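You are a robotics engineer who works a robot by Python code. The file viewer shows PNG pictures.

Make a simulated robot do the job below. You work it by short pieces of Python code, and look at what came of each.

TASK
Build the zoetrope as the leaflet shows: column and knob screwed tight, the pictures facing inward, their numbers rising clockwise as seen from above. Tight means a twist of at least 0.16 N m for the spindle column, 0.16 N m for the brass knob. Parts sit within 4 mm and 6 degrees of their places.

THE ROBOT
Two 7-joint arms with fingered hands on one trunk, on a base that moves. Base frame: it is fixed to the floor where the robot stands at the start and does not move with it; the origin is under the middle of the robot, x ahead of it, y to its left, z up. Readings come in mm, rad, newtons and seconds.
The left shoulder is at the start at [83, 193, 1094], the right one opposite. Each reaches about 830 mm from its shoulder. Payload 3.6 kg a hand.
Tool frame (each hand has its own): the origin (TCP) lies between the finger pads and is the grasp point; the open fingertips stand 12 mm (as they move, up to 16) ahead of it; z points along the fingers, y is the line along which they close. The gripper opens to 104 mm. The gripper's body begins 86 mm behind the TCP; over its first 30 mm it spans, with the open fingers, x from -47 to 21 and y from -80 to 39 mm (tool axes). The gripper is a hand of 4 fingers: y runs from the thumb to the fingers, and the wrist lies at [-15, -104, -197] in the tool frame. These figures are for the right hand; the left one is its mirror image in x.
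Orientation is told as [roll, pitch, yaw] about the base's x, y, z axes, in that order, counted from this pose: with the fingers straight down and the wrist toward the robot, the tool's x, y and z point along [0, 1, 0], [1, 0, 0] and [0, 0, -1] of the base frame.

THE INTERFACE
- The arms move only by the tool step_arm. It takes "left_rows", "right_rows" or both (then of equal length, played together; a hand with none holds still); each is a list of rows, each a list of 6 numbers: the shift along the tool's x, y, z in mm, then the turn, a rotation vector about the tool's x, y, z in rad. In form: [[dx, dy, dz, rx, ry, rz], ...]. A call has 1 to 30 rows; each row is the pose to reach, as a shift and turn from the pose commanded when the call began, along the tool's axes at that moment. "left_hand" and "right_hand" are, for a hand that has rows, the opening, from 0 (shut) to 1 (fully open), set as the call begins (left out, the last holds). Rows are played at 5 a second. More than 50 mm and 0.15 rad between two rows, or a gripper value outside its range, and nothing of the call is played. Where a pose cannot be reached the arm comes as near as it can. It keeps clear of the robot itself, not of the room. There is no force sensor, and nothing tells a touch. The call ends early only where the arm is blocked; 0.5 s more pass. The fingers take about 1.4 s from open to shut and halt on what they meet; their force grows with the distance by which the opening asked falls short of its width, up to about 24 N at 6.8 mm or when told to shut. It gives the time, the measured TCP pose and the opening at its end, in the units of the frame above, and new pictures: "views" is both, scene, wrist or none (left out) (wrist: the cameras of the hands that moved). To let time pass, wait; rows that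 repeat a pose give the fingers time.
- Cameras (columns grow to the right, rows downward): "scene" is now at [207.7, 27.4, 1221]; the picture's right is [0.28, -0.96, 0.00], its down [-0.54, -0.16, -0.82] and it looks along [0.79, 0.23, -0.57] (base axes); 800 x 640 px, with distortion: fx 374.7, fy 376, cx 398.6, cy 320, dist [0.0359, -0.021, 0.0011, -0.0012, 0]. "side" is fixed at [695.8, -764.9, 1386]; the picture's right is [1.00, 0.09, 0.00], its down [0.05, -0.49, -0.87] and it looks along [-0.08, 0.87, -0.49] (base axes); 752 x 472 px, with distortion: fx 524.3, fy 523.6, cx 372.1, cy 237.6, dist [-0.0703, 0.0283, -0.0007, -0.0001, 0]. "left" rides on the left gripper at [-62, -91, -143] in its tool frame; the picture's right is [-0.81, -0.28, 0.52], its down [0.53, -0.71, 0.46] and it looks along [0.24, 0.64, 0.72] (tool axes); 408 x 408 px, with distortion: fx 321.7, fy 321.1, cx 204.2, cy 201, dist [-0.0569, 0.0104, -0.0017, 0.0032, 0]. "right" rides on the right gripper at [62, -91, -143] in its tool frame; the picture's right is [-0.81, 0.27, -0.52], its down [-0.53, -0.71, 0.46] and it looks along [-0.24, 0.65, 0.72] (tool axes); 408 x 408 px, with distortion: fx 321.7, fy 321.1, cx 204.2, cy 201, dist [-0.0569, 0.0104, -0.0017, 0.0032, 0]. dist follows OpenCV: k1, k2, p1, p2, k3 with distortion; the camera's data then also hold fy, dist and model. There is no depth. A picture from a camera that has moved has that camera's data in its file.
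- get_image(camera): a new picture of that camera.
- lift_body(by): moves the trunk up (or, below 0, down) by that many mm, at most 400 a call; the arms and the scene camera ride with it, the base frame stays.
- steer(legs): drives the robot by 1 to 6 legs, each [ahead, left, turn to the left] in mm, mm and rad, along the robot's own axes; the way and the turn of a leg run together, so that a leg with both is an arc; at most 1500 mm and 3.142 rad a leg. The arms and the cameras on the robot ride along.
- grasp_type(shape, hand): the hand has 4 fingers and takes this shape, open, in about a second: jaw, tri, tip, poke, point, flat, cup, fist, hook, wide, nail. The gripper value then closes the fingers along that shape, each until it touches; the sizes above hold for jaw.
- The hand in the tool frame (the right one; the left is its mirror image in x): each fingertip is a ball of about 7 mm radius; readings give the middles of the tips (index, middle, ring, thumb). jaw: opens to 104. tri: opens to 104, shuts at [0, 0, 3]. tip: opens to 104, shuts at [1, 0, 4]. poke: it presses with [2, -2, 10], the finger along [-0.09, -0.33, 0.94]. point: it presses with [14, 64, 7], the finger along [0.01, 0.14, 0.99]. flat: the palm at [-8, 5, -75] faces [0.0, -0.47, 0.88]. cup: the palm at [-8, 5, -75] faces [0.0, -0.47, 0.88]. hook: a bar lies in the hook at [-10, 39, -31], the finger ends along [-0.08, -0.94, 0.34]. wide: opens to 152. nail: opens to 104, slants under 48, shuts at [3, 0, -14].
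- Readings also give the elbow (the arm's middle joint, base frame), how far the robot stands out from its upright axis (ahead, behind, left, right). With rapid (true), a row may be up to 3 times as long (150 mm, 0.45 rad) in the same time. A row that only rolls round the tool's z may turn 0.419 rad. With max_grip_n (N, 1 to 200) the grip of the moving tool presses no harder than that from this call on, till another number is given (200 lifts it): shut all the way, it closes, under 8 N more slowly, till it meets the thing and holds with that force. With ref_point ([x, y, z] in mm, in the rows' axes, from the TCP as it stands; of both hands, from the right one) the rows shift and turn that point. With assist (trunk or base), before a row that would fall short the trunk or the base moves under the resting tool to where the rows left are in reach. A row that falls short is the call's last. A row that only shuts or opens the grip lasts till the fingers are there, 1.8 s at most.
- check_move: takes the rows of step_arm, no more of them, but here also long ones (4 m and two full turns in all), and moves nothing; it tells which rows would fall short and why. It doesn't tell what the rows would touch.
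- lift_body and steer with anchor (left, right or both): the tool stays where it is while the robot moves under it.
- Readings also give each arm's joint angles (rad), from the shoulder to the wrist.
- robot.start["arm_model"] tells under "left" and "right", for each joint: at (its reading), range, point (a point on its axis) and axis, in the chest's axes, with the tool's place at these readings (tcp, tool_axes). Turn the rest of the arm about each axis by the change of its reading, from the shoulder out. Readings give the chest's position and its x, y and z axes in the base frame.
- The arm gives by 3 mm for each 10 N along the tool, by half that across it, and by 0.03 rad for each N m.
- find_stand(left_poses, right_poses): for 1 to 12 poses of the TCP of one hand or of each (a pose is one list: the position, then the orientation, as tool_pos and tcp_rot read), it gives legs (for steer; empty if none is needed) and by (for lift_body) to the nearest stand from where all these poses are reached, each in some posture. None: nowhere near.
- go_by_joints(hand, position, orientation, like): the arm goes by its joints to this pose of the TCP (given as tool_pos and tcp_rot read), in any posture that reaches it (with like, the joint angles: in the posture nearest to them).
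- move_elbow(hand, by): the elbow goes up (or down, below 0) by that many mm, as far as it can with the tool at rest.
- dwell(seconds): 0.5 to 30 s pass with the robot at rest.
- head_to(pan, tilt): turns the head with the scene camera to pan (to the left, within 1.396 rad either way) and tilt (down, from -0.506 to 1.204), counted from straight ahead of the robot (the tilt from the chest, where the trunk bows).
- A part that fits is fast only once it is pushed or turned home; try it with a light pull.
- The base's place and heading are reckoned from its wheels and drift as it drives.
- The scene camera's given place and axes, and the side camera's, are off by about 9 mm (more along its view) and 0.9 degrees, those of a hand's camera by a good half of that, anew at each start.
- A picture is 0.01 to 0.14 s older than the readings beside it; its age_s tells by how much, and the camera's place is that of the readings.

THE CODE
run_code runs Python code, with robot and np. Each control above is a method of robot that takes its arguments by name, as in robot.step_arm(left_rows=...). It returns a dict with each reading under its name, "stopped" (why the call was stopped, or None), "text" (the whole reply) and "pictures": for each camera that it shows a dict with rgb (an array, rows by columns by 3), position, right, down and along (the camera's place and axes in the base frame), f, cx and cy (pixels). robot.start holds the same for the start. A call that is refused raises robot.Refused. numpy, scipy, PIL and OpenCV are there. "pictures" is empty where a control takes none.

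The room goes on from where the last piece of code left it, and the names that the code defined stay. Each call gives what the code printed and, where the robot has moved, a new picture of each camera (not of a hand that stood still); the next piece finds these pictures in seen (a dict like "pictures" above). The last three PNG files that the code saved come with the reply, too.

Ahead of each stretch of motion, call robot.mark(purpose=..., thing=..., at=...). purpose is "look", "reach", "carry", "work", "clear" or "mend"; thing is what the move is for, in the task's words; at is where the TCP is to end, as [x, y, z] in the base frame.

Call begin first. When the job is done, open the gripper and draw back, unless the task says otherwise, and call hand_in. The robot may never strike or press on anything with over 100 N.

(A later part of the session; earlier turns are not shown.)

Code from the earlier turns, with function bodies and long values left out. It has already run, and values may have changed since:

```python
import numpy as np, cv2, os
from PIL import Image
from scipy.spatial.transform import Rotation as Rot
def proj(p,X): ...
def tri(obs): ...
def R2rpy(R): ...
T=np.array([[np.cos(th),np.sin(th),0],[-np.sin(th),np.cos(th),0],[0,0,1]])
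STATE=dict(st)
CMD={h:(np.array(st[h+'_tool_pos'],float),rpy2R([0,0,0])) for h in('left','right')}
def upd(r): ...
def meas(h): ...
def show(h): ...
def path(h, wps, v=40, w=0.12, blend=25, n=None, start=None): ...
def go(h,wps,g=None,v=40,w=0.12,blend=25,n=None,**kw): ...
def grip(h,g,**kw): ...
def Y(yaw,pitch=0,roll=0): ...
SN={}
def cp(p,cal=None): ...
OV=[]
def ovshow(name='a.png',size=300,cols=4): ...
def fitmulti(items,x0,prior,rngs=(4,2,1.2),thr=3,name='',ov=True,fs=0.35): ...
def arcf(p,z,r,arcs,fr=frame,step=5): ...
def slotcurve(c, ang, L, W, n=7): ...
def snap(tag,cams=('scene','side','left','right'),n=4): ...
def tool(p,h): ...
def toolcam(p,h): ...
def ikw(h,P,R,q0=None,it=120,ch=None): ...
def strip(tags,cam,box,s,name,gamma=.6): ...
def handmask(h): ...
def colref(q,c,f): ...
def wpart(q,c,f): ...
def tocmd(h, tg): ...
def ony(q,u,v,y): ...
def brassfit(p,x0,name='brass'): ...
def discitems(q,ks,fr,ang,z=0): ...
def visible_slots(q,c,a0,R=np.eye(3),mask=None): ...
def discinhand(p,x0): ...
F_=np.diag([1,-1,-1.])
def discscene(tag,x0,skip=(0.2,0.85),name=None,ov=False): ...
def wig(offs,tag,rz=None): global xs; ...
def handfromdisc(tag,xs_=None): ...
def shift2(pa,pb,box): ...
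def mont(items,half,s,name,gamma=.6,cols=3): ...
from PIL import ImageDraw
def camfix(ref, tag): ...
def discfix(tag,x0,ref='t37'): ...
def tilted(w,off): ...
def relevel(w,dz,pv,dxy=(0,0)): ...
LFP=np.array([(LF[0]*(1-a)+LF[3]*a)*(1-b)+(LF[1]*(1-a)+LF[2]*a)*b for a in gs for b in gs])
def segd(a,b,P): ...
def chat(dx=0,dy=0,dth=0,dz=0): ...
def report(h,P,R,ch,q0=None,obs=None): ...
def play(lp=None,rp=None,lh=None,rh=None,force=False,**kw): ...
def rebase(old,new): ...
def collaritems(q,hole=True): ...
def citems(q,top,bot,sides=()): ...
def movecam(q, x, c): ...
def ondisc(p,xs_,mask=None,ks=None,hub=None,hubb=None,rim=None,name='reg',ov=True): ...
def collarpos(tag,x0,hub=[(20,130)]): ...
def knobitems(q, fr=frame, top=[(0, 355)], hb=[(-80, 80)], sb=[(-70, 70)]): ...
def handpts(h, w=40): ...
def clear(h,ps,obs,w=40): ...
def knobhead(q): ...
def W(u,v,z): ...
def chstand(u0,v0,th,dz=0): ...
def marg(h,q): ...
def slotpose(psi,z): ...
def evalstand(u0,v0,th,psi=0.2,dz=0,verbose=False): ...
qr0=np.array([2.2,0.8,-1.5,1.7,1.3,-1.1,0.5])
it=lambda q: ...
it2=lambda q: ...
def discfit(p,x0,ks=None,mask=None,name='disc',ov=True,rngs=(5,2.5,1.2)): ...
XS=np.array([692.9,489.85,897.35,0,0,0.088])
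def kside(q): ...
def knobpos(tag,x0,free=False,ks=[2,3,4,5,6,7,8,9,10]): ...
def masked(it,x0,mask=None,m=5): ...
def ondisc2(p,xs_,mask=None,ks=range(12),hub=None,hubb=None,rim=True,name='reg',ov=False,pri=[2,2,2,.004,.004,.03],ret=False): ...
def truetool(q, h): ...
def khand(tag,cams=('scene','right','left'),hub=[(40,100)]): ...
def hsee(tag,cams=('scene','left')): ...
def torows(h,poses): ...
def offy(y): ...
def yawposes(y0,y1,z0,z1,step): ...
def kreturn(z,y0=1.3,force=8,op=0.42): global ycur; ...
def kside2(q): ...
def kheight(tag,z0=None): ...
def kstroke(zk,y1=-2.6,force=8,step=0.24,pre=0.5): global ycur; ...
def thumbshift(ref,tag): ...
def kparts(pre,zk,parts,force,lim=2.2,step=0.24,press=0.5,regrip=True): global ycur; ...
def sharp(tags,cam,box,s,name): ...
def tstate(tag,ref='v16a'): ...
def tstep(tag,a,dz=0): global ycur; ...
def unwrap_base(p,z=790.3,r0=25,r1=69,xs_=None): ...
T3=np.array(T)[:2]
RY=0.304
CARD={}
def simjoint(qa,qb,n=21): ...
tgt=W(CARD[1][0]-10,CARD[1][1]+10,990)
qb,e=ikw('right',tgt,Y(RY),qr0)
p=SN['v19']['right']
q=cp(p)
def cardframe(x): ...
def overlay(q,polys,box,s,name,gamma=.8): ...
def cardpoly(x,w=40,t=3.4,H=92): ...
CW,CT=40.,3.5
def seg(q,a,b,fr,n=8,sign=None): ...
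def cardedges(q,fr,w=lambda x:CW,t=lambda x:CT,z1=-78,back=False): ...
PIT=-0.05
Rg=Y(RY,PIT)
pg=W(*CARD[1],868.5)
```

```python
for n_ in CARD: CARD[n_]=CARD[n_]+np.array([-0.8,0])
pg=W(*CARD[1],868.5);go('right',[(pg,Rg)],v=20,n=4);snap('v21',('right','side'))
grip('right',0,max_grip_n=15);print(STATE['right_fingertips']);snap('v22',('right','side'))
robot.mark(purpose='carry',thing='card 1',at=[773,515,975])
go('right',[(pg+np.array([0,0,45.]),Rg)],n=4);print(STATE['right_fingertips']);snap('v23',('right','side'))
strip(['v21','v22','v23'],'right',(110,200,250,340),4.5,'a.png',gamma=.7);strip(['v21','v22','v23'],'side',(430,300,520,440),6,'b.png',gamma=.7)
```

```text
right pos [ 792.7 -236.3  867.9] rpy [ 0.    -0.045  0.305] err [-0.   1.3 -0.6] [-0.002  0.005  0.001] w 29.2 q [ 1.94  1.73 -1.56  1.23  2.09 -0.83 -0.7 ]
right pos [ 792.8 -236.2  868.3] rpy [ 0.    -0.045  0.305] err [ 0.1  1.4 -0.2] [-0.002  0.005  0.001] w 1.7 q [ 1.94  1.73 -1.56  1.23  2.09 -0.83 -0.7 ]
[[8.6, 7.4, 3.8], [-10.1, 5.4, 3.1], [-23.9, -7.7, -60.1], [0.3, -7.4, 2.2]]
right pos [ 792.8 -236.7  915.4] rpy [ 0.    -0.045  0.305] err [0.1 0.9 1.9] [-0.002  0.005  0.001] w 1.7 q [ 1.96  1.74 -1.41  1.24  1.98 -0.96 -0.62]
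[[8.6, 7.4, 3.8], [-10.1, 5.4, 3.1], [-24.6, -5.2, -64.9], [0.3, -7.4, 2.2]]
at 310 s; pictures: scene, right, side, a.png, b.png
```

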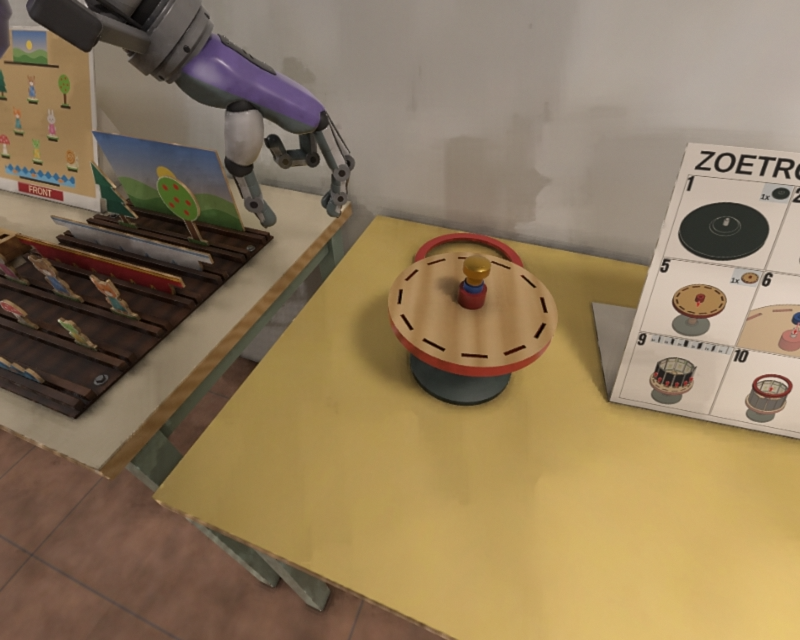

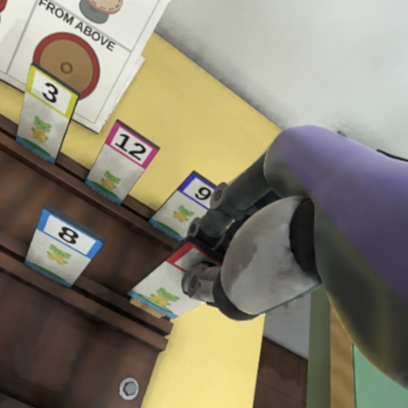

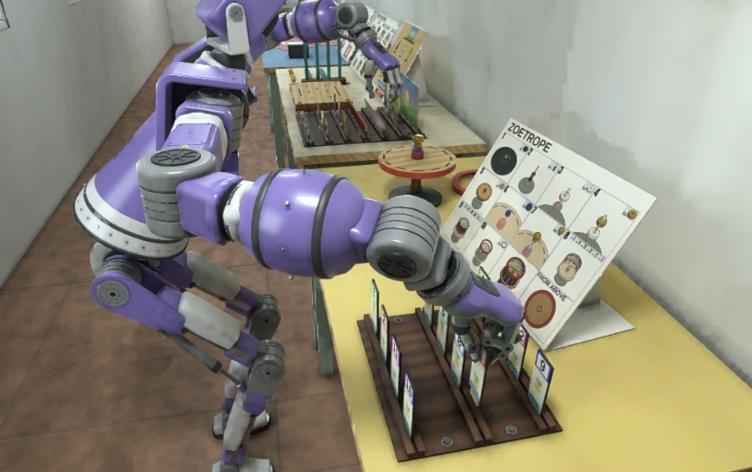

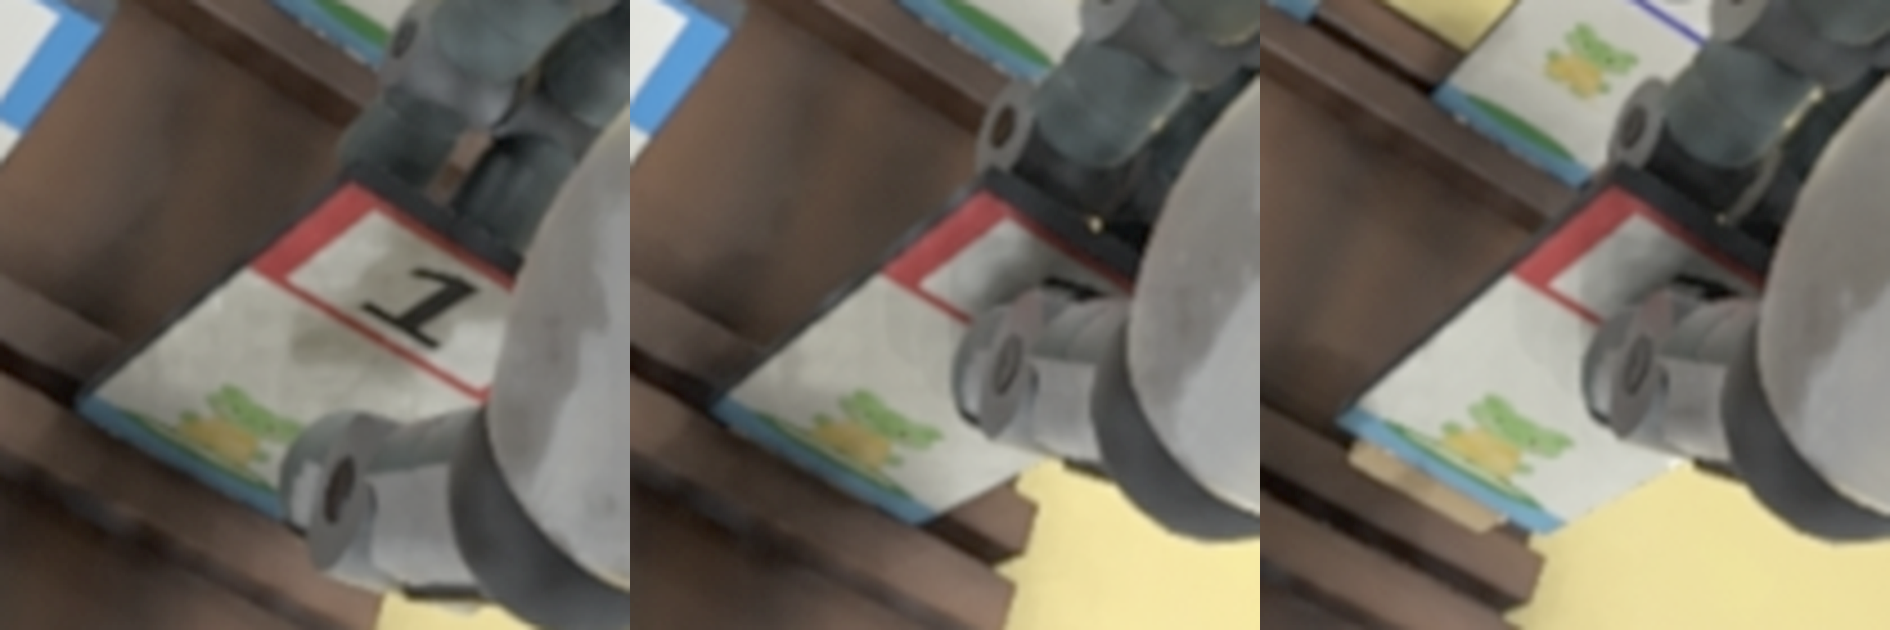

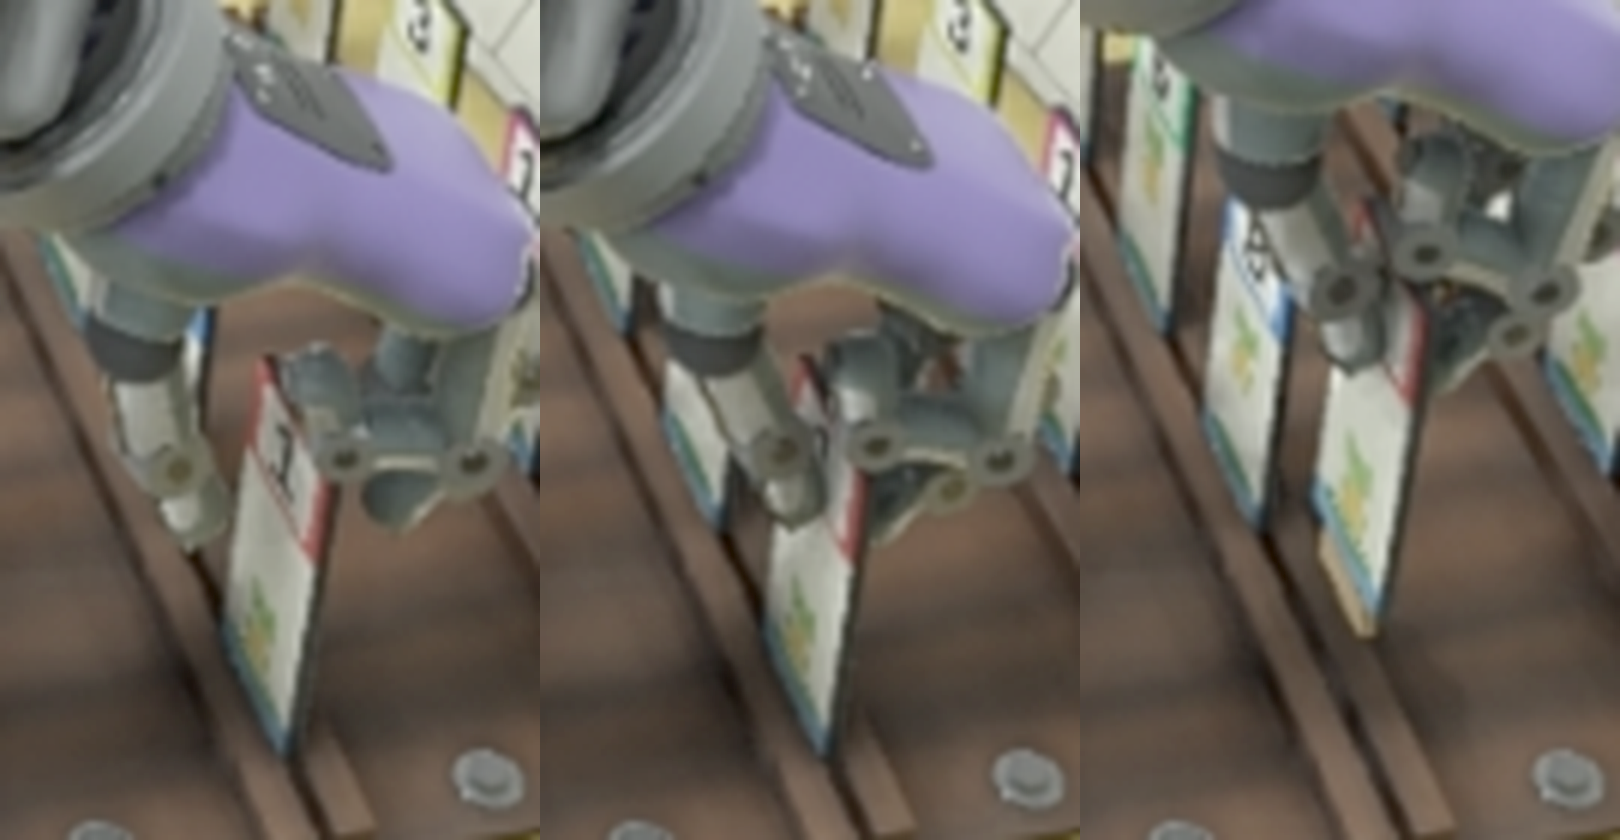

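```python
def cardfull(q,fr,D,tab=True,left=(-4,-86),right=(-60,-86),top=(17,3),band=True,sh=True):
    # D(x) -> w,t,Hb,Ht,wt,Hband
    g=lambda i:(lambda x:D(x)[i])
    w,t,Hb,Ht,wt,Hd=[g(i) for i in range(6)]
    its=[]
    if top: its.append(seg(q,lambda x:(-t(x)/2,top[0],0),lambda x:(-t(x)/2,top[1],0),fr,6))
    if left: its.append(seg(q,lambda x:(-t(x)/2,w(x)/2,left[0]),lambda x:(-t(x)/2,w(x)/2,left[1]),fr,16))
    if right: its.append(seg(q,lambda x:(-t(x)/2,-w(x)/2,right[0]),lambda x:(-t(x)/2,-w(x)/2,right[1]),fr,6))
    if band: its.append(seg(q,lambda x:(-t(x)/2,18.5,-Hd(x)),lambda x:(-t(x)/2,14.5,-Hd(x)),fr,3))
    if sh: its.append(seg(q,lambda x:(-t(x)/2,18,-Hb(x)),lambda x:(-t(x)/2,-18,-Hb(x)),fr,14))
    if tab:
        its.append(seg(q,lambda x:(-t(x)/2,10,-Ht(x)),lambda x:(-t(x)/2,-10,-Ht(x)),fr,10))
        for s_ in(1,-1): its.append(seg(q,lambda x,s_=s_:(-t(x)/2,s_*wt(x)/2,-Hb(x)-2.5),lambda x,s_=s_:(-t(x)/2,s_*wt(x)/2,-Ht(x)+2),fr,4))
    return its
def cardpoly2(x,D):
    w,t,Hb,Ht,wt,Hd=D;c,R=cardframe(x);f=-t/2
    return [c+np.array(a)@R.T for a in([(f,w/2,0),(f,-w/2,0),(f,-w/2,-Hb),(f,-wt/2,-Hb),(f,-wt/2,-Ht),(f,wt/2,-Ht),(f,wt/2,-Hb),(f,w/2,-Hb),(f,w/2,0)],[(f,w/2,0),(-f,w/2,0),(-f,-w/2,0),(f,-w/2,0)],[(f,w/2,-Hd),(f,-w/2,-Hd)])]
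D0=[39.6,3.5,92,102,26,24]
q21=cp(SN['v21']['right']);q23=cp(SN['v23']['right']);s23=cp(SN['v23']['side']);s21=cp(SN['v21']['side'])
x21=np.r_[W(*CARD[1],885),RY,0,0];x23=np.r_[W(*CARD[1],931),RY,0.025,0]
overlay(q21,cardpoly2(x21,D0),(115,225,235,335),8,'a.png');overlay(q23,cardpoly2(x23,D0),(115,225,235,335),8,'b.png');overlay(s23,cardpoly2(x23,D0),(455,325,505,415),11,'c.png')
```

```text
at 310 s; pictures: a.png, b.png, c.png
```

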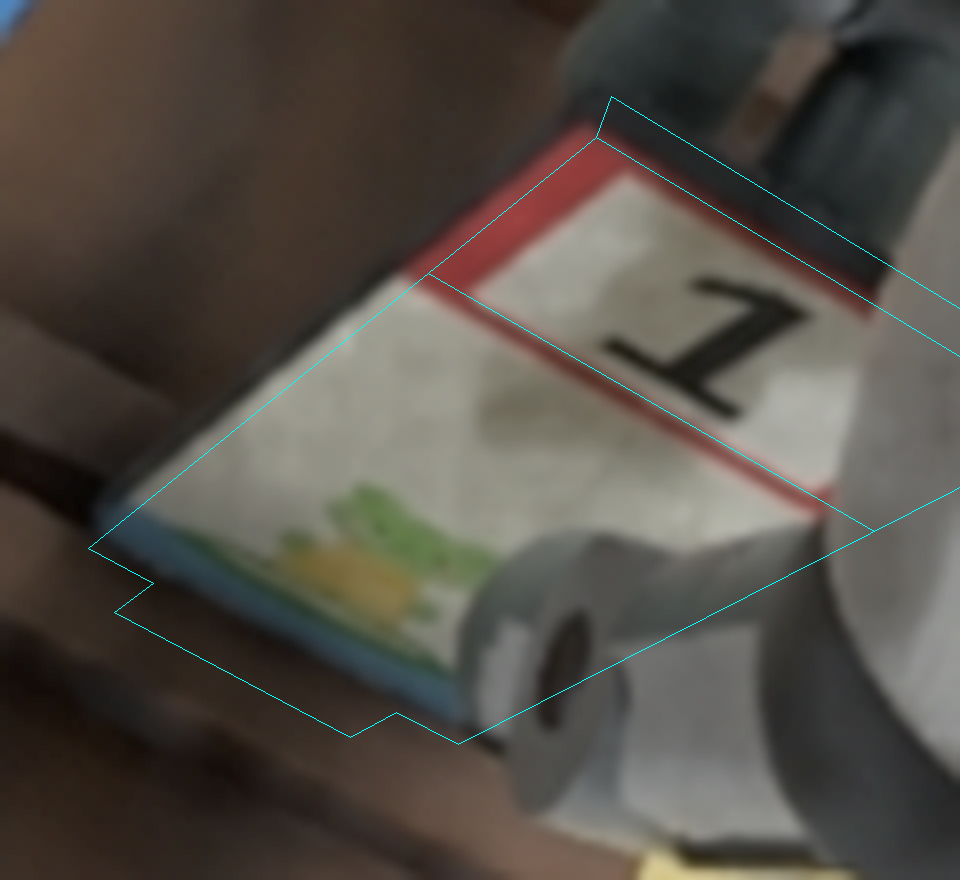

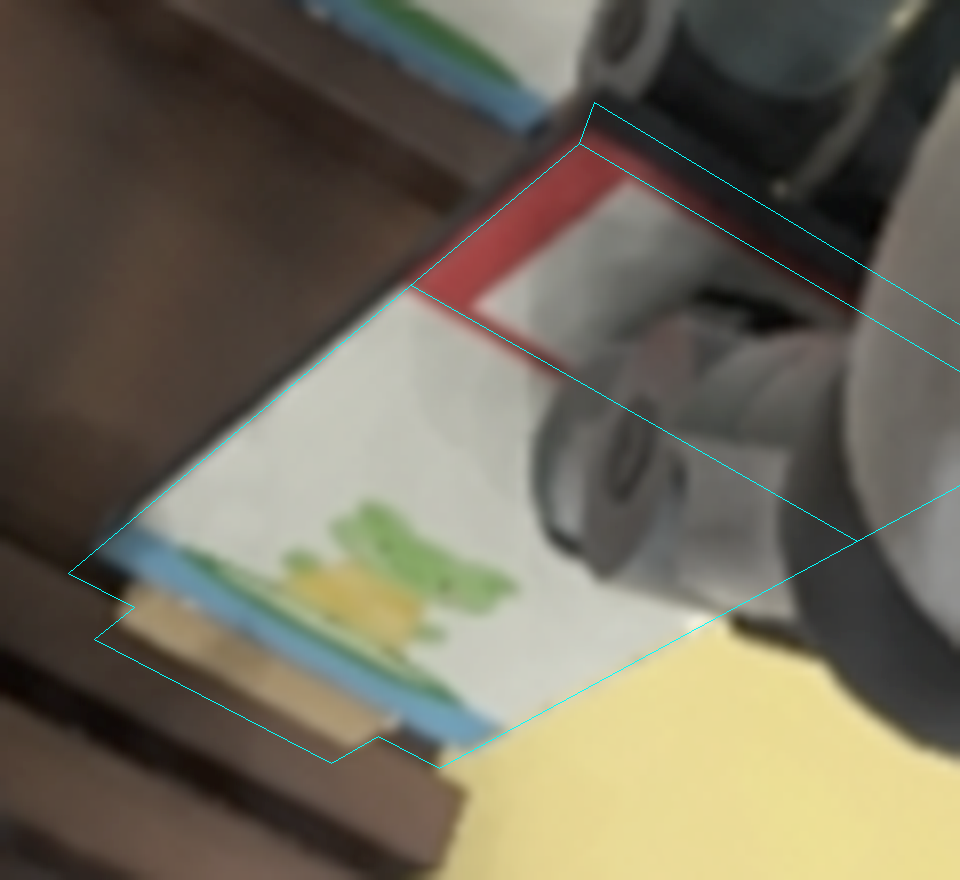

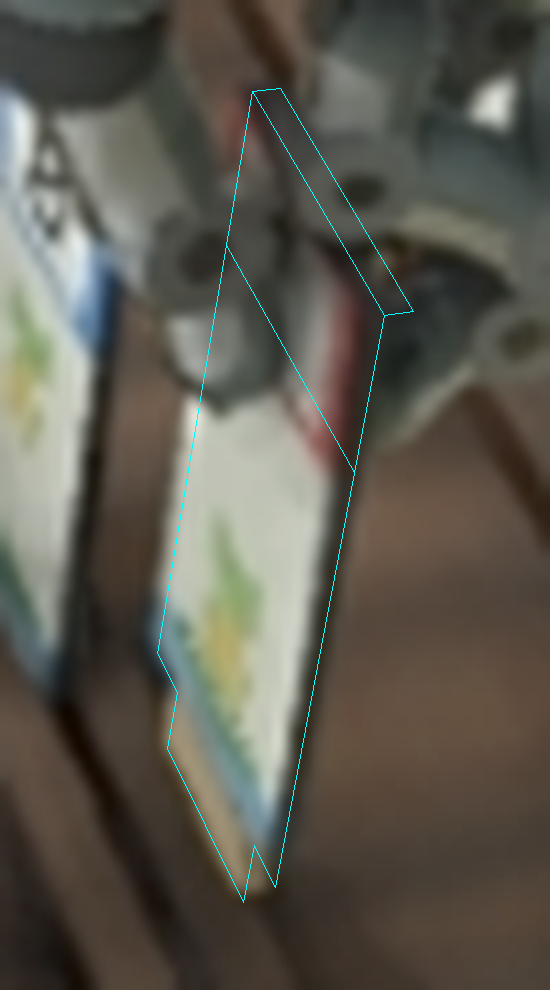

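```python
DD=np.array([39.6,3.5,88.3,100.,26,25.6])
def cardinhand(tag,x0,prior=[2,2,.5,.05,.08,.02],name='inhand',ov=True,rngs=(3,1.8,1.2)):
    qh=toolcam(SN[tag]['right'],'right');return fitmulti(cardfull(qh,cardframe,lambda x:DD,left=(-4,-83),right=(-62,-83)),x0,prior,rngs=rngs,name=name,ov=ov)
def world2hand(x,P_,R_):
    c,R=cardframe(x);Rh=F_@R_.T@R;return np.r_[F_@R_.T@(c-P_),Rot.from_matrix(Rh).as_euler('ZYX')]
def hand2world(x,P_,R_):
    c,R=cardframe(x);return np.r_[P_+R_@F_@c,Rot.from_matrix(R_@F_@R).as_euler('ZYX')]
OV.clear();P_,R_=tool(SN['v22']['right'],'right');xh0=world2hand(np.r_[W(*(CARD[1]+[0.5,1.0]),885),RY,0.02,0],P_,R_);print(xh0)
xh=cardinhand('v23',xh0);ovshow('a.png',600)
def tabpt(xh): c,R=cardframe(xh);return c-R[:,2]*DD[3]
def handfor(xh,psi,tab,lean=0.):
    # hand pose that puts the card upright, facing psi, with the middle of its tab's lower end at tab
    c,R=cardframe(xh);Rw=Rot.from_euler('ZYX',[psi,lean,0]).as_matrix();RF=Rw@R.T;return (np.array(tab)-RF@tabpt(xh),RF@F_)
def slotc(psi,z): return np.r_[XS[:2]+84*np.array([np.cos(psi),np.sin(psi)]),z]
psi=XS[5];tg=handfor(xh,psi,slotc(psi,897.35+7));print(tg[0],R2rpy(tg[1]),tabpt(xh))
p,R=CMD['right']
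wps=[(np.r_[p[:2],1005],R),(W(760,-50,1020),Y(0.25,PIT)),(W(850,165,1018),tg[1]),(tg[0]+np.array([0,0,24.]),tg[1]),tg]
ps=path('right',wps,v=44,blend=30);print(len(ps),clear('right',ps,dict(leaf=LFP),10))
tabs=np.array([p_+R__@F_@tabpt(xh) for p_,R__ in ps]);print((tabs@np.array(T).T).round().T)
```

```text
[-0.326 -0.765 16.682 -1.572  0.065 -0.   ]
inhand [-0.335  0.709 16.366 -1.595  0.047 -0.01 ] +- [0.417 0.707 1.113 0.01  0.004 0.003] inl 56/63 md 0.18
[778.264 494.211 988.04 ] [ 0.009 -0.048  0.069] [ -1.222   5.459 -83.517]
21 {'leaf': 89, 'wall': 226}
[[ 681.  681.  684.  692.  700.  708.  716.  724.  732.  740.  748.  756.  770.  786.  803.  820.  837.  856.  879.  890.  891.]
 [-470. -470. -451. -410. -367. -324. -281. -238. -195. -152. -109.  -66.  -25.   16.   56.   97.  138.  177.  213.  232.  232.]
 [ 852.  895.  921.  923.  925.  927.  928.  930.  931.  933.  934.  936.  936.  936.  935.  935.  935.  933.  929.  919.  904.]]
at 310 s; pictures: a.png
```

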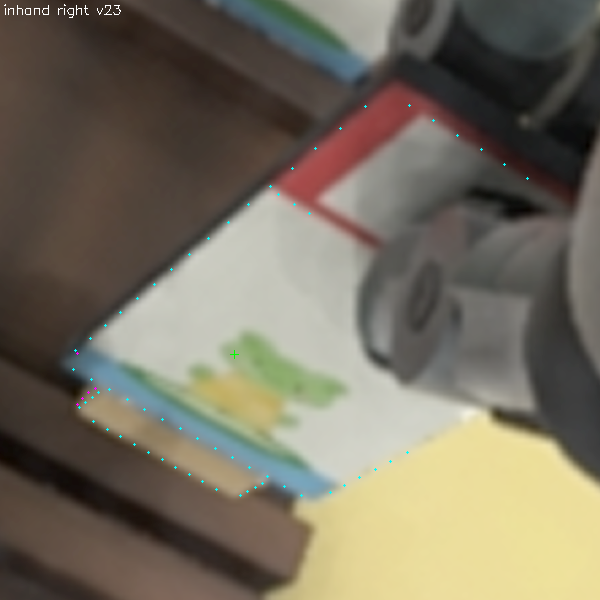

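```python
ps=ps[:-1]+[(0.25*ps[-2][0]+0.75*ps[-1][0],ps[-1][1]),ps[-1]]
play(rp=ps);snap('v24');print(STATE['right_fingertips'])
P_,R_=meas('right');xw=hand2world(xh,P_,R_)
for c_,nm,hf,s in(('right','a.png',60,8),('scene','b.png',60,8),('left','c.png',70,7)):
    q=cp(SN['v24'][c_]);uv=proj(q,np.array([xw[:3]-[0,0,60]]))[0].astype(int);overlay(q,cardpoly2(xw,DD)+[slotcurve(slotc(psi,897.35),psi,26.6,4.15)(0)[[0,6,14,16,7,13,17,19,0]]],(uv[0]-hf,uv[1]-hf,uv[0]+hf,uv[1]+hf),s,nm)
```

```text
right pos [776.1 493.2 988.4] rpy [ 0.009 -0.052  0.069] err [-2.2 -1.   0.4] [ 0.    -0.004 -0.   ] w 0.2 q [ 2.2   0.13 -1.39  1.4   0.9  -1.68  1.41]
[[9.2, 5.8, 4.1], [-9.4, 5.8, 4.3], [-24.4, -4.2, -66.1], [0.3, -7.4, 2.2]]
at 315 s; pictures: scene, right, side, a.png, b.png, c.png
```

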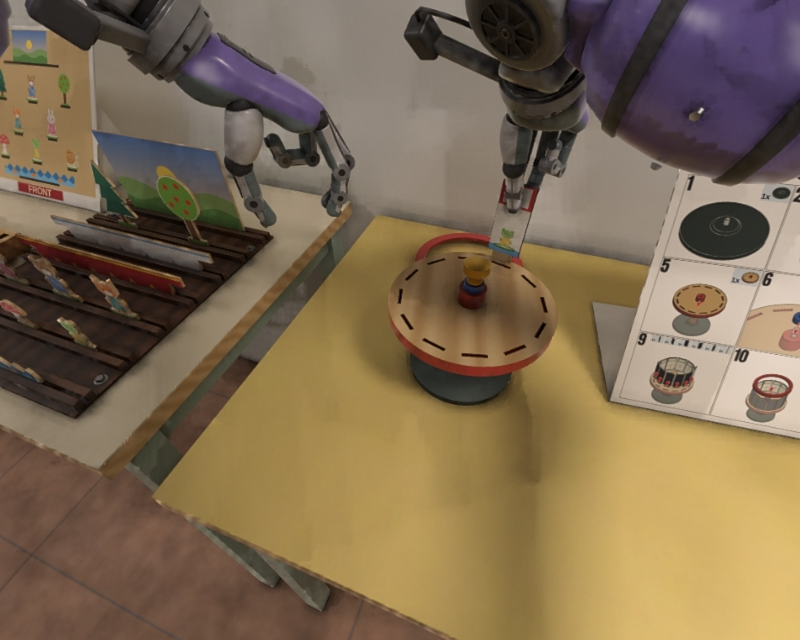

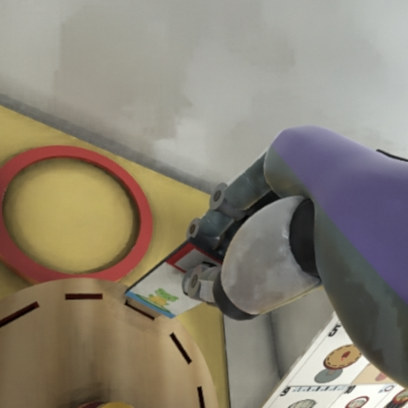

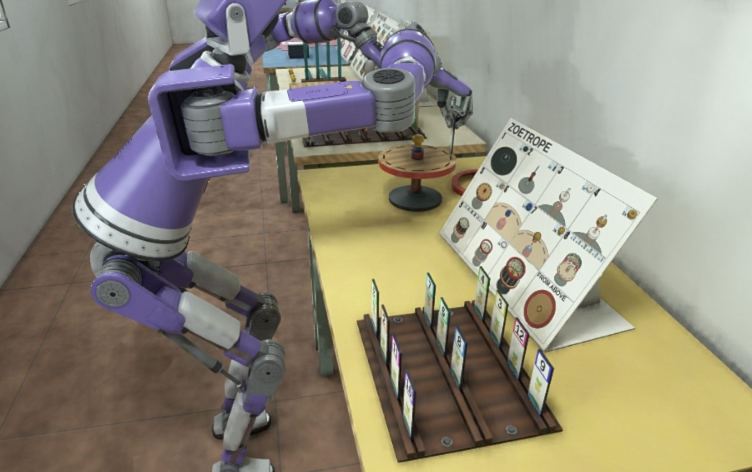

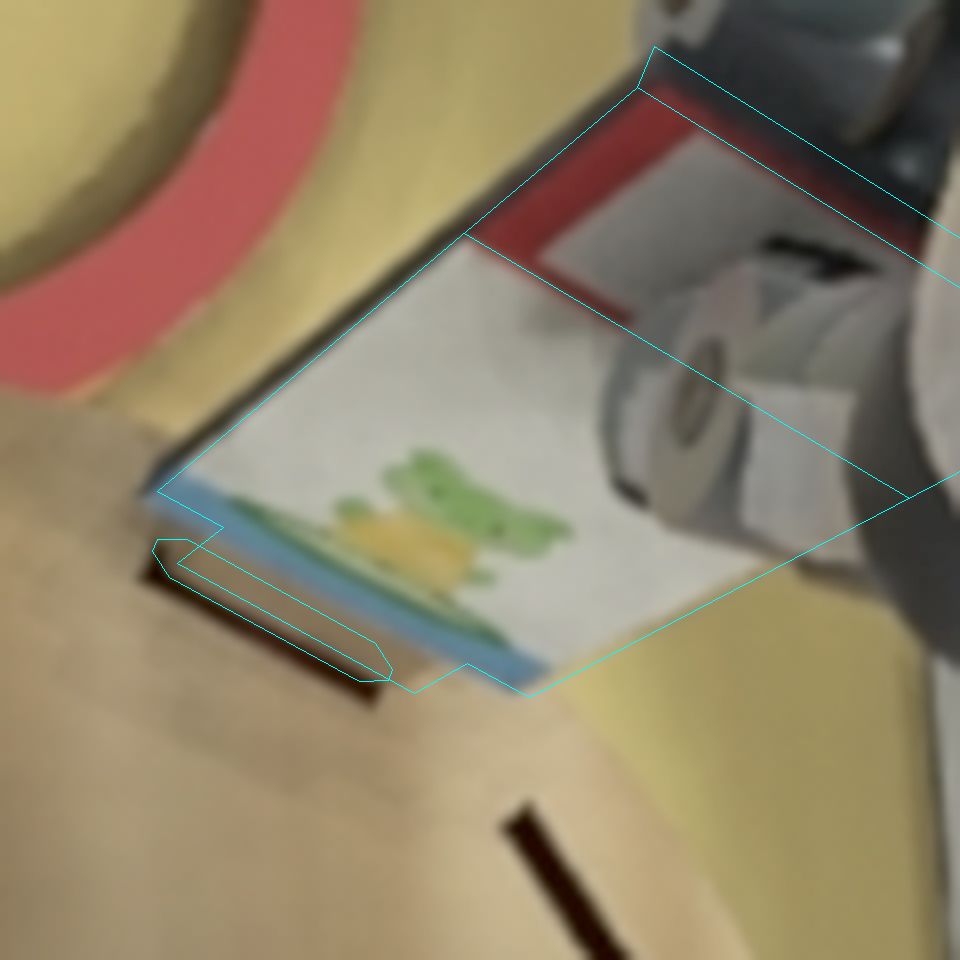

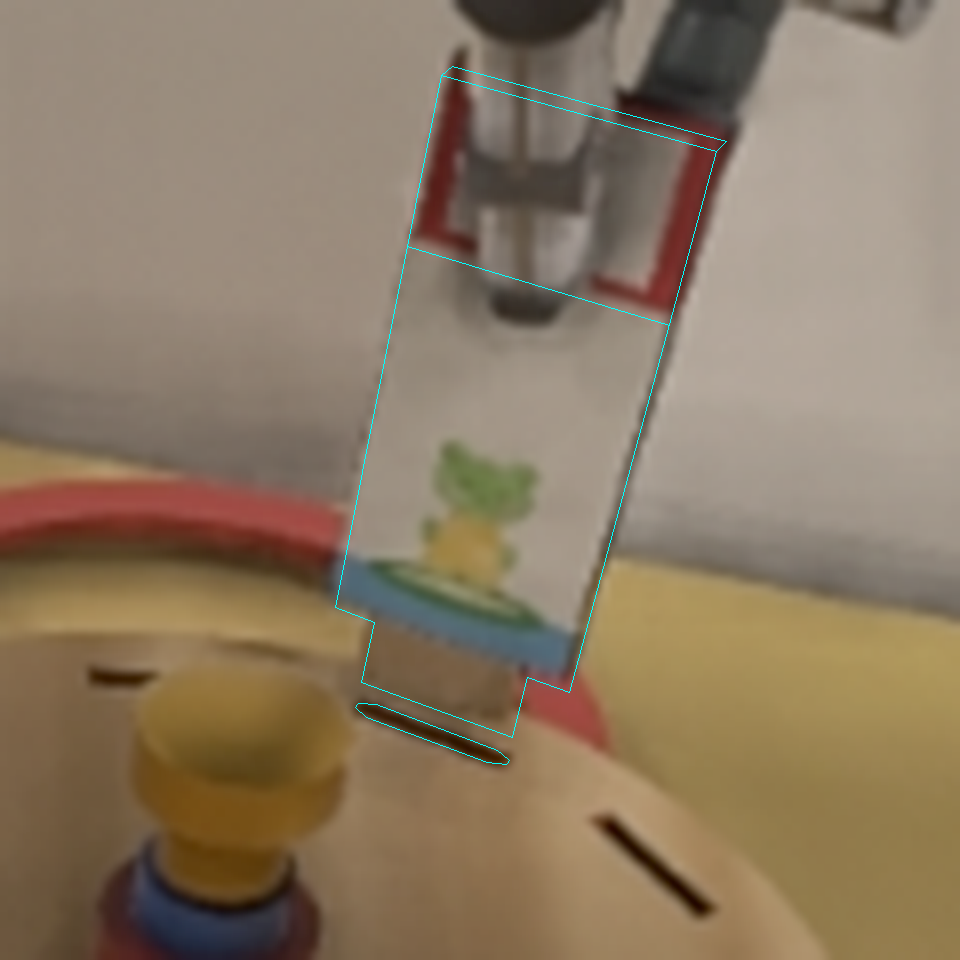

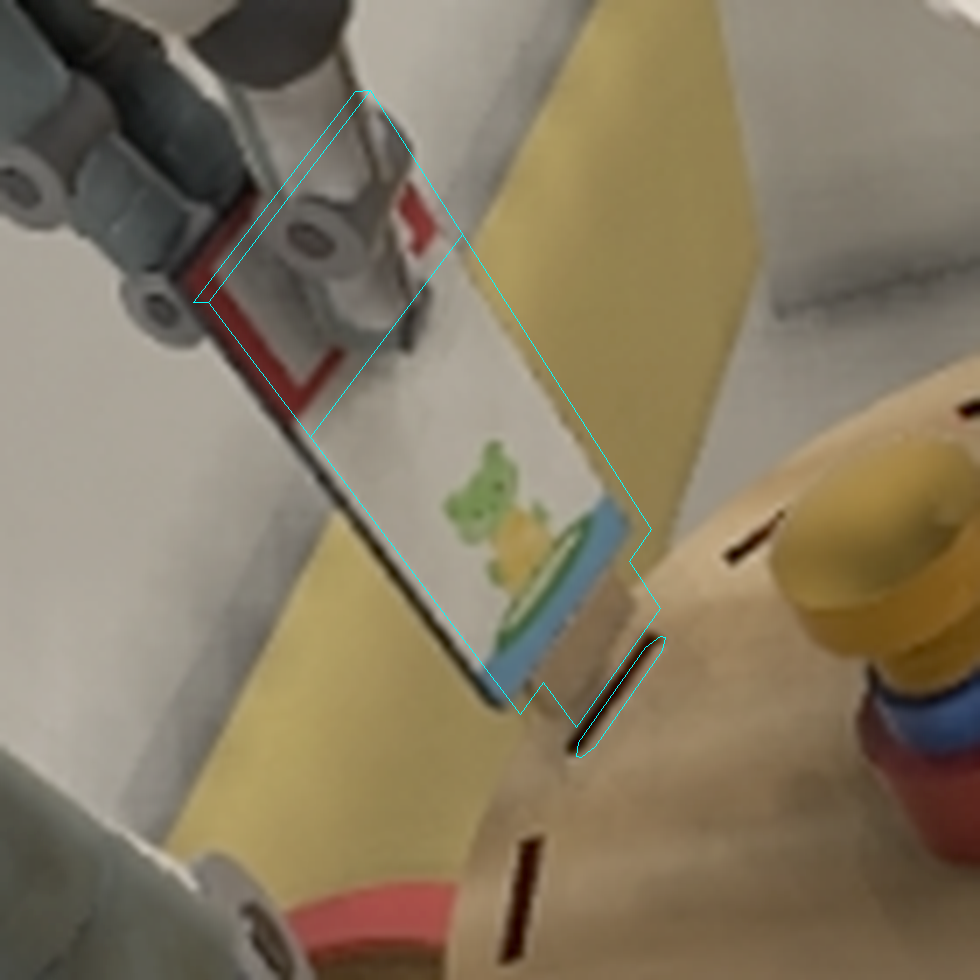

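```python
DISC=dict(a0=0.045);PLACED=[]   # slot angles of the cards in the disc are a0+k*30deg for k in PLACED
def occl(q,P,cards,knob=True,m=2.0):
    # True where the point P is seen from the camera past the cards (frames) and the knob
    o=np.array(q['position']);ok=np.ones(len(P),bool)
    for x in cards:
        c,R=cardframe(x);a=R.T@(o-c);B=(P-c)@R
        for off in(-CT/2-0.3,CT/2+0.3):
            t=(off-a[0])/(B[:,0]-a[0]+1e-9);H=a+(B-a)*t[:,None];dist=(1-t)*np.linalg.norm(B-a,axis=1)
            ok&=~((t>0)&(dist>1.2)&(np.abs(H[:,1])<20+m)&(H[:,2]<m)&(H[:,2]>-100-m))
    if knob:
        for z in np.arange(900,956,3.):
            t=(z-o[2])/(P[:,2]-o[2]);H=o+(P-o)*t[:,None];ok&=~((t>0)&(t<1)&(np.linalg.norm(H[:,:2]-XS[:2],axis=1)<16+m))
    return ok
def keep(it,x0,fn):
    if it is None: return None
    q,f=it[:2];ok=fn(q,f(np.array(x0,float),0))
    return (q,lambda x,d:f(x,d)[ok])+tuple(it[2:]) if ok.sum()>=2 else None
def placedcard(a): return np.r_[slotc(a,897.35+DD[2]),a,0,0]
def regdisc(p,a0,held=None,placed=(),pri=[2,2,2,.003,.003,.03],ov=False,mask=None,rngs=(5,2.5,1.2),q=None):
    q=q or cp(p);c=XS[:3].copy();fr=lambda x:(c+x[:3],Rot.from_rotvec(x[3:6]).as_matrix());z=np.zeros(6)
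    if mask is None and p['cam'] in('left','right'): mask=handmask(p['cam'])
    cards=[placedcard(a0+k*np.pi/6) for k in placed]+([held] if held is not None else [])
    its=discitems(q,[k for k in range(12) if k not in placed],fr,lambda x:a0)+[arcf(q,0,98,[(0,357)],fr,3)]
    its=[keep(masked(i,z,mask),z,lambda q,P:occl(q,P,cards)) for i in its]
    its.append(keep(masked(arcf(q,0,15.95,[(-75,75)],fr,6),z,mask),z,lambda q,P:occl(q,P,cards,False)))
    its.append(keep(masked(arcf(q,20,15.95,[(-60,60)],fr,6),z,mask),z,lambda q,P:occl(q,P,cards,False)) if p['cam']!='right' else None)
    its=[i for i in its if i]
    x=fitmulti(its,z,pri,name='reg '+p['cam'],rngs=rngs,ov=ov);return movecam(q,x,c),x
OV.clear()
Q={c_:regdisc(SN['v24'][c_],0.045,xw,ov=True)[0] for c_ in('scene','left','right')};ovshow('a.png',600)
org={c_:proj(cp(SN['v24'][c_]),np.array([xw[:3]-[0,0,60]]))[0].astype(int)-hf for c_,hf in(('right',60),('scene',60),('left',70))};sc=dict(right=8,scene=8,left=7)
pts=dict(BL=dict(right=(143,499),scene=(330,590),left=(504,699)),BR=dict(right=(520,690),scene=(566,677),left=(630,520)),bandL=dict(right=(470,238),scene=(414,234),left=(297,416)),TL=dict(right=(657,80),left=(190,277)),bandR=dict(scene=(671,313),left=(439,226)))
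for k,v in pts.items():
    Xp,res=tri([(Q[c_],org[c_][0]+a/sc[c_]-.5,org[c_][1]+b/sc[c_]-.5) for c_,(a,b) in v.items()]);d=Rot.from_euler('z',-0.045).apply(Xp-XS[:3]);print(k,d.round(2),res)
```

```text
reg scene [ 0.031 -0.075 -0.043  0.001  0.002 -0.   ] +- [0.244 0.11  0.238 0.001 0.001 0.001] inl 357/374 md 0.10
reg left [0.662 0.543 1.471 0.002 0.002 0.   ] +- [0.128 0.112 0.173 0.001 0.001 0.001] inl 352/361 md 0.10
reg right [-1.481  0.078 -0.624  0.    -0.    -0.002] +- [0.177 0.135 0.486 0.004 0.005 0.002] inl 64/65 md 0.09
BL [78.8  19.99 23.16] [array([0.4, 0.5]), array([-0. , -0.1]), array([-0.3,  0.3])]
BR [ 81.19 -19.31  21.29] [array([0.4, 0.4]), array([ 0.1, -0.2]), array([-0.1,  0.4])]
bandL [80.08 18.42 84.02] [array([0.4, 0.9]), array([ 0.1, -0.1]), array([-0.5,  0.3])]
TL [ 81.32  17.92 109.52] [array([0.6, 0.9]), array([-0.5,  0.3])]
bandR [ 81.59 -19.91  82.97] [array([ 0. , -0.1]), array([0., 0.])]
at 315 s; pictures: a.png
```

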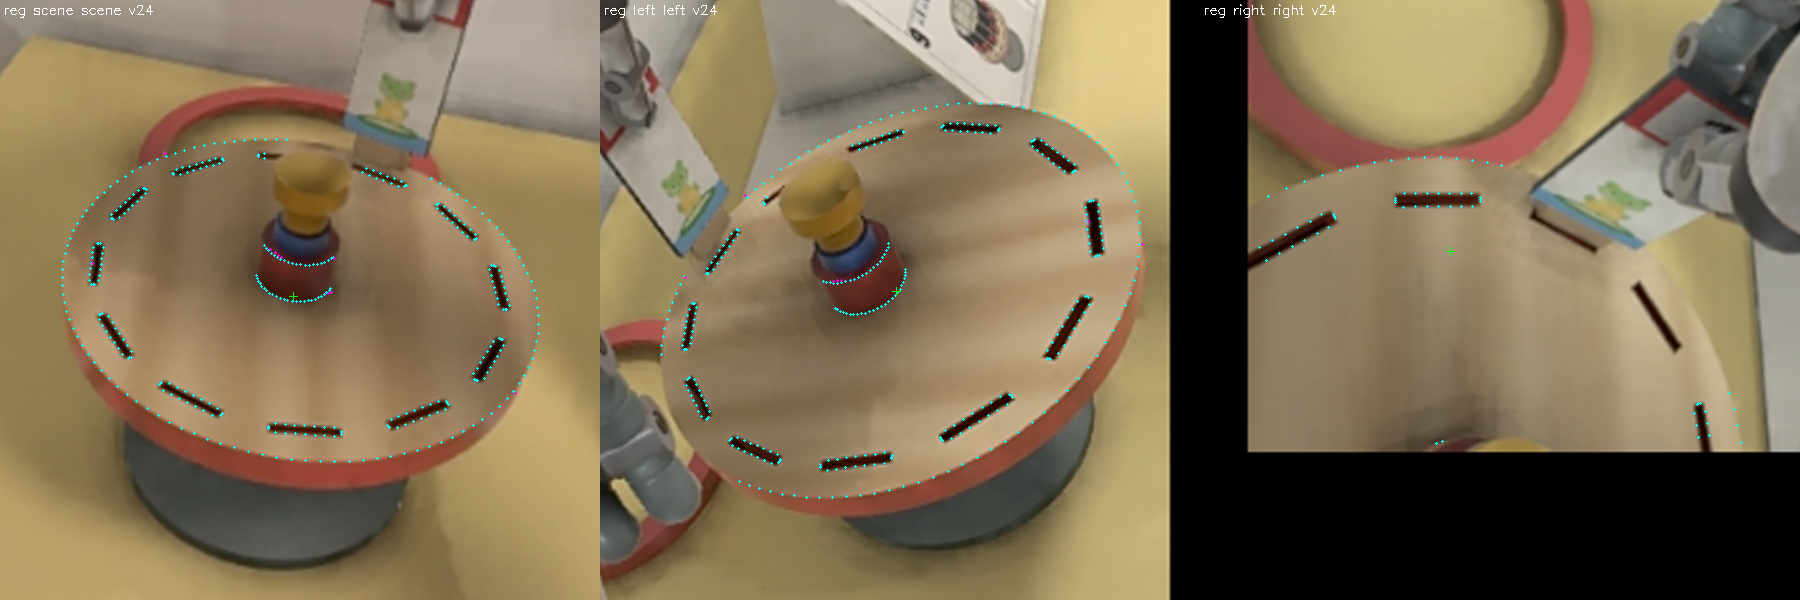

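```python
RM=np.ones((408,408),np.uint8);cv2.fillPoly(RM,[np.array([(408,150),(300,118),(262,148),(203,188),(183,222),(196,256),(178,272),(178,300),(212,311),(238,326),(266,322),(322,294),(346,352),(408,400)],np.int32)],0)
def cardmulti(Q,fr,D):
    g=lambda i:(lambda x:D(x)[i]);w,t,Hb,Ht,wt,Hd,Hs=[g(i) for i in range(7)];f=lambda x:-t(x)/2;its=[]
    H=lambda q,y0,y1,z,n:seg(q,lambda x:(f(x),y0,-z(x)),lambda x:(f(x),y1,-z(x)),fr,n)
    V=lambda q,y,z0,z1,n,xx=f:seg(q,lambda x:(xx(x),y(x),-z0),lambda x:(xx(x),y(x),-z1),fr,n)
    L=lambda x:w(x)/2;R_=lambda x:-w(x)/2;bk=lambda x:t(x)/2
    for c_,q in Q.items():
        its+=[H(q,17,-17,Hb,14),H(q,19,16.5,Hs,2),H(q,-16.5,-19,Hs,2),H(q,18.5,14.5,Hd,3)]
        if c_=='right': its+=[V(q,L,29,78,14),V(q,R_,62,86,6),H(q,19,16,lambda x:0,3),H(q,10,-10,Ht,8)]
        if c_=='scene': its+=[V(q,L,6,24,4),V(q,R_,4,24,4),V(q,R_,81,86,2),V(q,L,81,86,2),H(q,-12,-18.5,Hd,3)]
        if c_=='left': its+=[V(q,L,29,78,14),V(q,R_,32,86,14),H(q,19,16,lambda x:0,2)]
    return its
Q={c_:regdisc(SN['v24'][c_],0.045,np.r_[slotc(0.045,1006.5)-[1.7,0,0],0.06,0,0],mask=RM if c_=='right' else None,ov=c_=='right')[0] for c_ in('scene','left','right')}
x0=np.r_[XS[:3]+Rot.from_euler('z',0.045).apply([83,-1.,109.3]),0.08,0.01,0.018,39.5,3.5,87.3,99,26,25.6,80]
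xc_=fitmulti(cardmulti(Q,cardframe,lambda x:x[6:]),x0,[2,2,2,.05,.05,.03,1,.001,2,3,.001,1,2],rngs=(2,1.5,1.2),name='card')
ovshow('a.png',500)
def rep(x,D,a):
    c,R=cardframe(x);Rz_=Rot.from_euler('z',-a).as_matrix();tb=Rz_@(c-R[:,2]*D[3]-XS[:3])-[84,0,0];print('  tab radial,tangential,height',tb.round(2),'yaw,lean,roll',(x[3:6]-[a,0,0]).round(4));return tb
rep(xc_,xc_[6:],0.045)
```

```text
reg scene [ 0.031 -0.075 -0.043  0.001  0.002 -0.   ] +- [0.244 0.11  0.238 0.001 0.001 0.001] inl 357/374 md 0.10
reg left [0.662 0.543 1.471 0.002 0.002 0.   ] +- [0.128 0.112 0.173 0.001 0.001 0.001] inl 352/361 md 0.10
reg right [-1.422  0.055 -0.65  -0.     0.    -0.001] +- [0.183 0.132 0.497 0.004 0.005 0.002] inl 104/105 md 0.10
card [ 776.749  492.375 1006.523    0.087    0.02     0.023   39.284    3.5     88.688   99.265   26.      26.743   79.806] +- [0.42  0.312 0.479 0.009 0.005 0.005 0.316 0.002 0.551 0.855 0.002 0.341 0.544] inl 133/139 md 0.09
  tab radial,tangential,height [-2.16  0.95  9.95] yaw,lean,roll [0.042 0.02  0.023]
at 315 s; pictures: a.png
```

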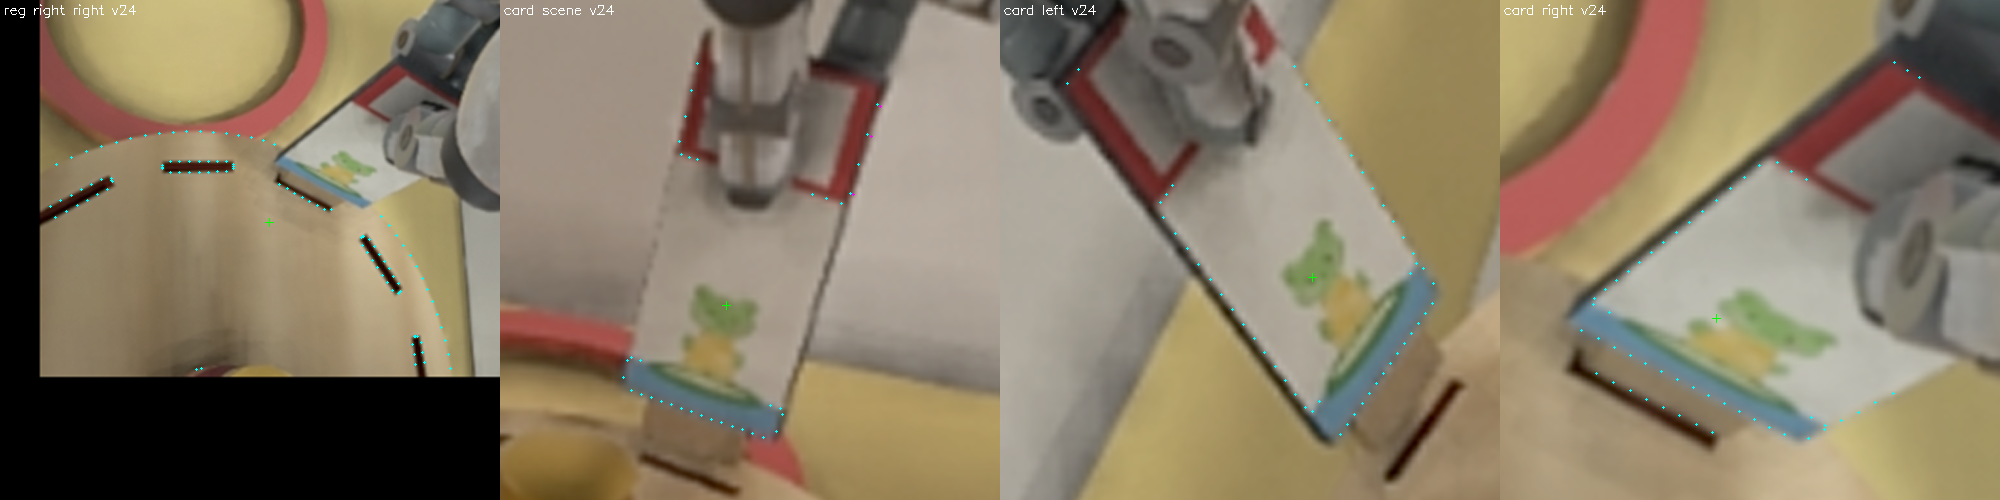

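```python
DD=np.array([39.3,3.5,88.7,99.3,26,26.7,79.8])
def cardR(q,fr,tab=True,right=True,shl=(17,-17)):
    w,t,Hb,Ht,wt,Hd,Hs=DD;f=-t/2
    H=lambda y0,y1,z,n:seg(q,(f,y0,-z),(f,y1,-z),fr,n);V=lambda y,z0,z1,n:seg(q,(f,y,-z0),(f,y,-z1),fr,n)
    its=[H(shl[0],shl[1],Hb,14),H(19,16.5,Hs,2),H(18.5,13,Hd,4),V(w/2,29,78,14),H(19,16,0,3)]
    if right: its+=[V(-w/2,62,86,6),H(-16.5,-19,Hs,2)]
    if tab: its.append(H(10,-10,Ht,8))
    return its
P_,R_=truetool(Q['right'],'right');print('true tool',P_.round(2),R2rpy(R_).round(4));xh=world2hand(xc_,P_,R_);print('in hand (3 views)',xh.round(4))
OV.clear()
P1,R1=tool(SN['v21']['right'],'right');print('rack, expected',world2hand(np.r_[W(*CARD[1],885),RY,0,0],P1,R1).round(4))
for t_,kw,x0 in(('v21',dict(tab=False,right=False,shl=(17,-8)),np.r_[xh[:3]+[0.8,0,0],-1.572,0.045,0]),('v22',dict(tab=False),np.r_[xh[:3],-1.572,0.045,0]),('v23',{},xh),('v24',{},xh)):
    qh=toolcam(SN[t_]['right'],'right');x=fitmulti(cardR(qh,cardframe,**kw),x0,[2,2,.3,.05,.08,.05],rngs=(2.5,1.5,1.2),name=t_);print('    tab',tabpt(x).round(2))
ovshow('a.png',450)
```

```text
true tool [777.5  493.24 989.06] [ 0.009 -0.052  0.07 ]
in hand (3 views) [-0.649 -0.099 17.484 -1.554  0.072  0.015]
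rack, expected [-1.263 -0.415 17.099 -1.572  0.045 -0.   ]
v21 [ 0.219 -0.564 17.492 -1.568  0.047  0.002] +- [0.345 0.436 0.496 0.015 0.003 0.007] inl 37/37 md 0.09
    tab [  0.43   4.15 -81.7 ]
v22 [-0.477  0.499 17.514 -1.581  0.038  0.003] +- [0.331 0.351 0.489 0.007 0.003 0.005] inl 45/45 md 0.10
    tab [ -0.18   4.27 -81.71]
v23 [-0.284  0.054 17.527 -1.595  0.06  -0.008] +- [0.296 0.353 0.485 0.006 0.003 0.005] inl 52/53 md 0.09
    tab [ -0.97   6.05 -81.59]
v24 [-0.705 -0.034 17.464 -1.557  0.071  0.015] +- [0.3   0.347 0.482 0.006 0.003 0.005] inl 52/53 md 0.01
    tab [  0.68   7.04 -81.57]
at 315 s; pictures: a.png
```

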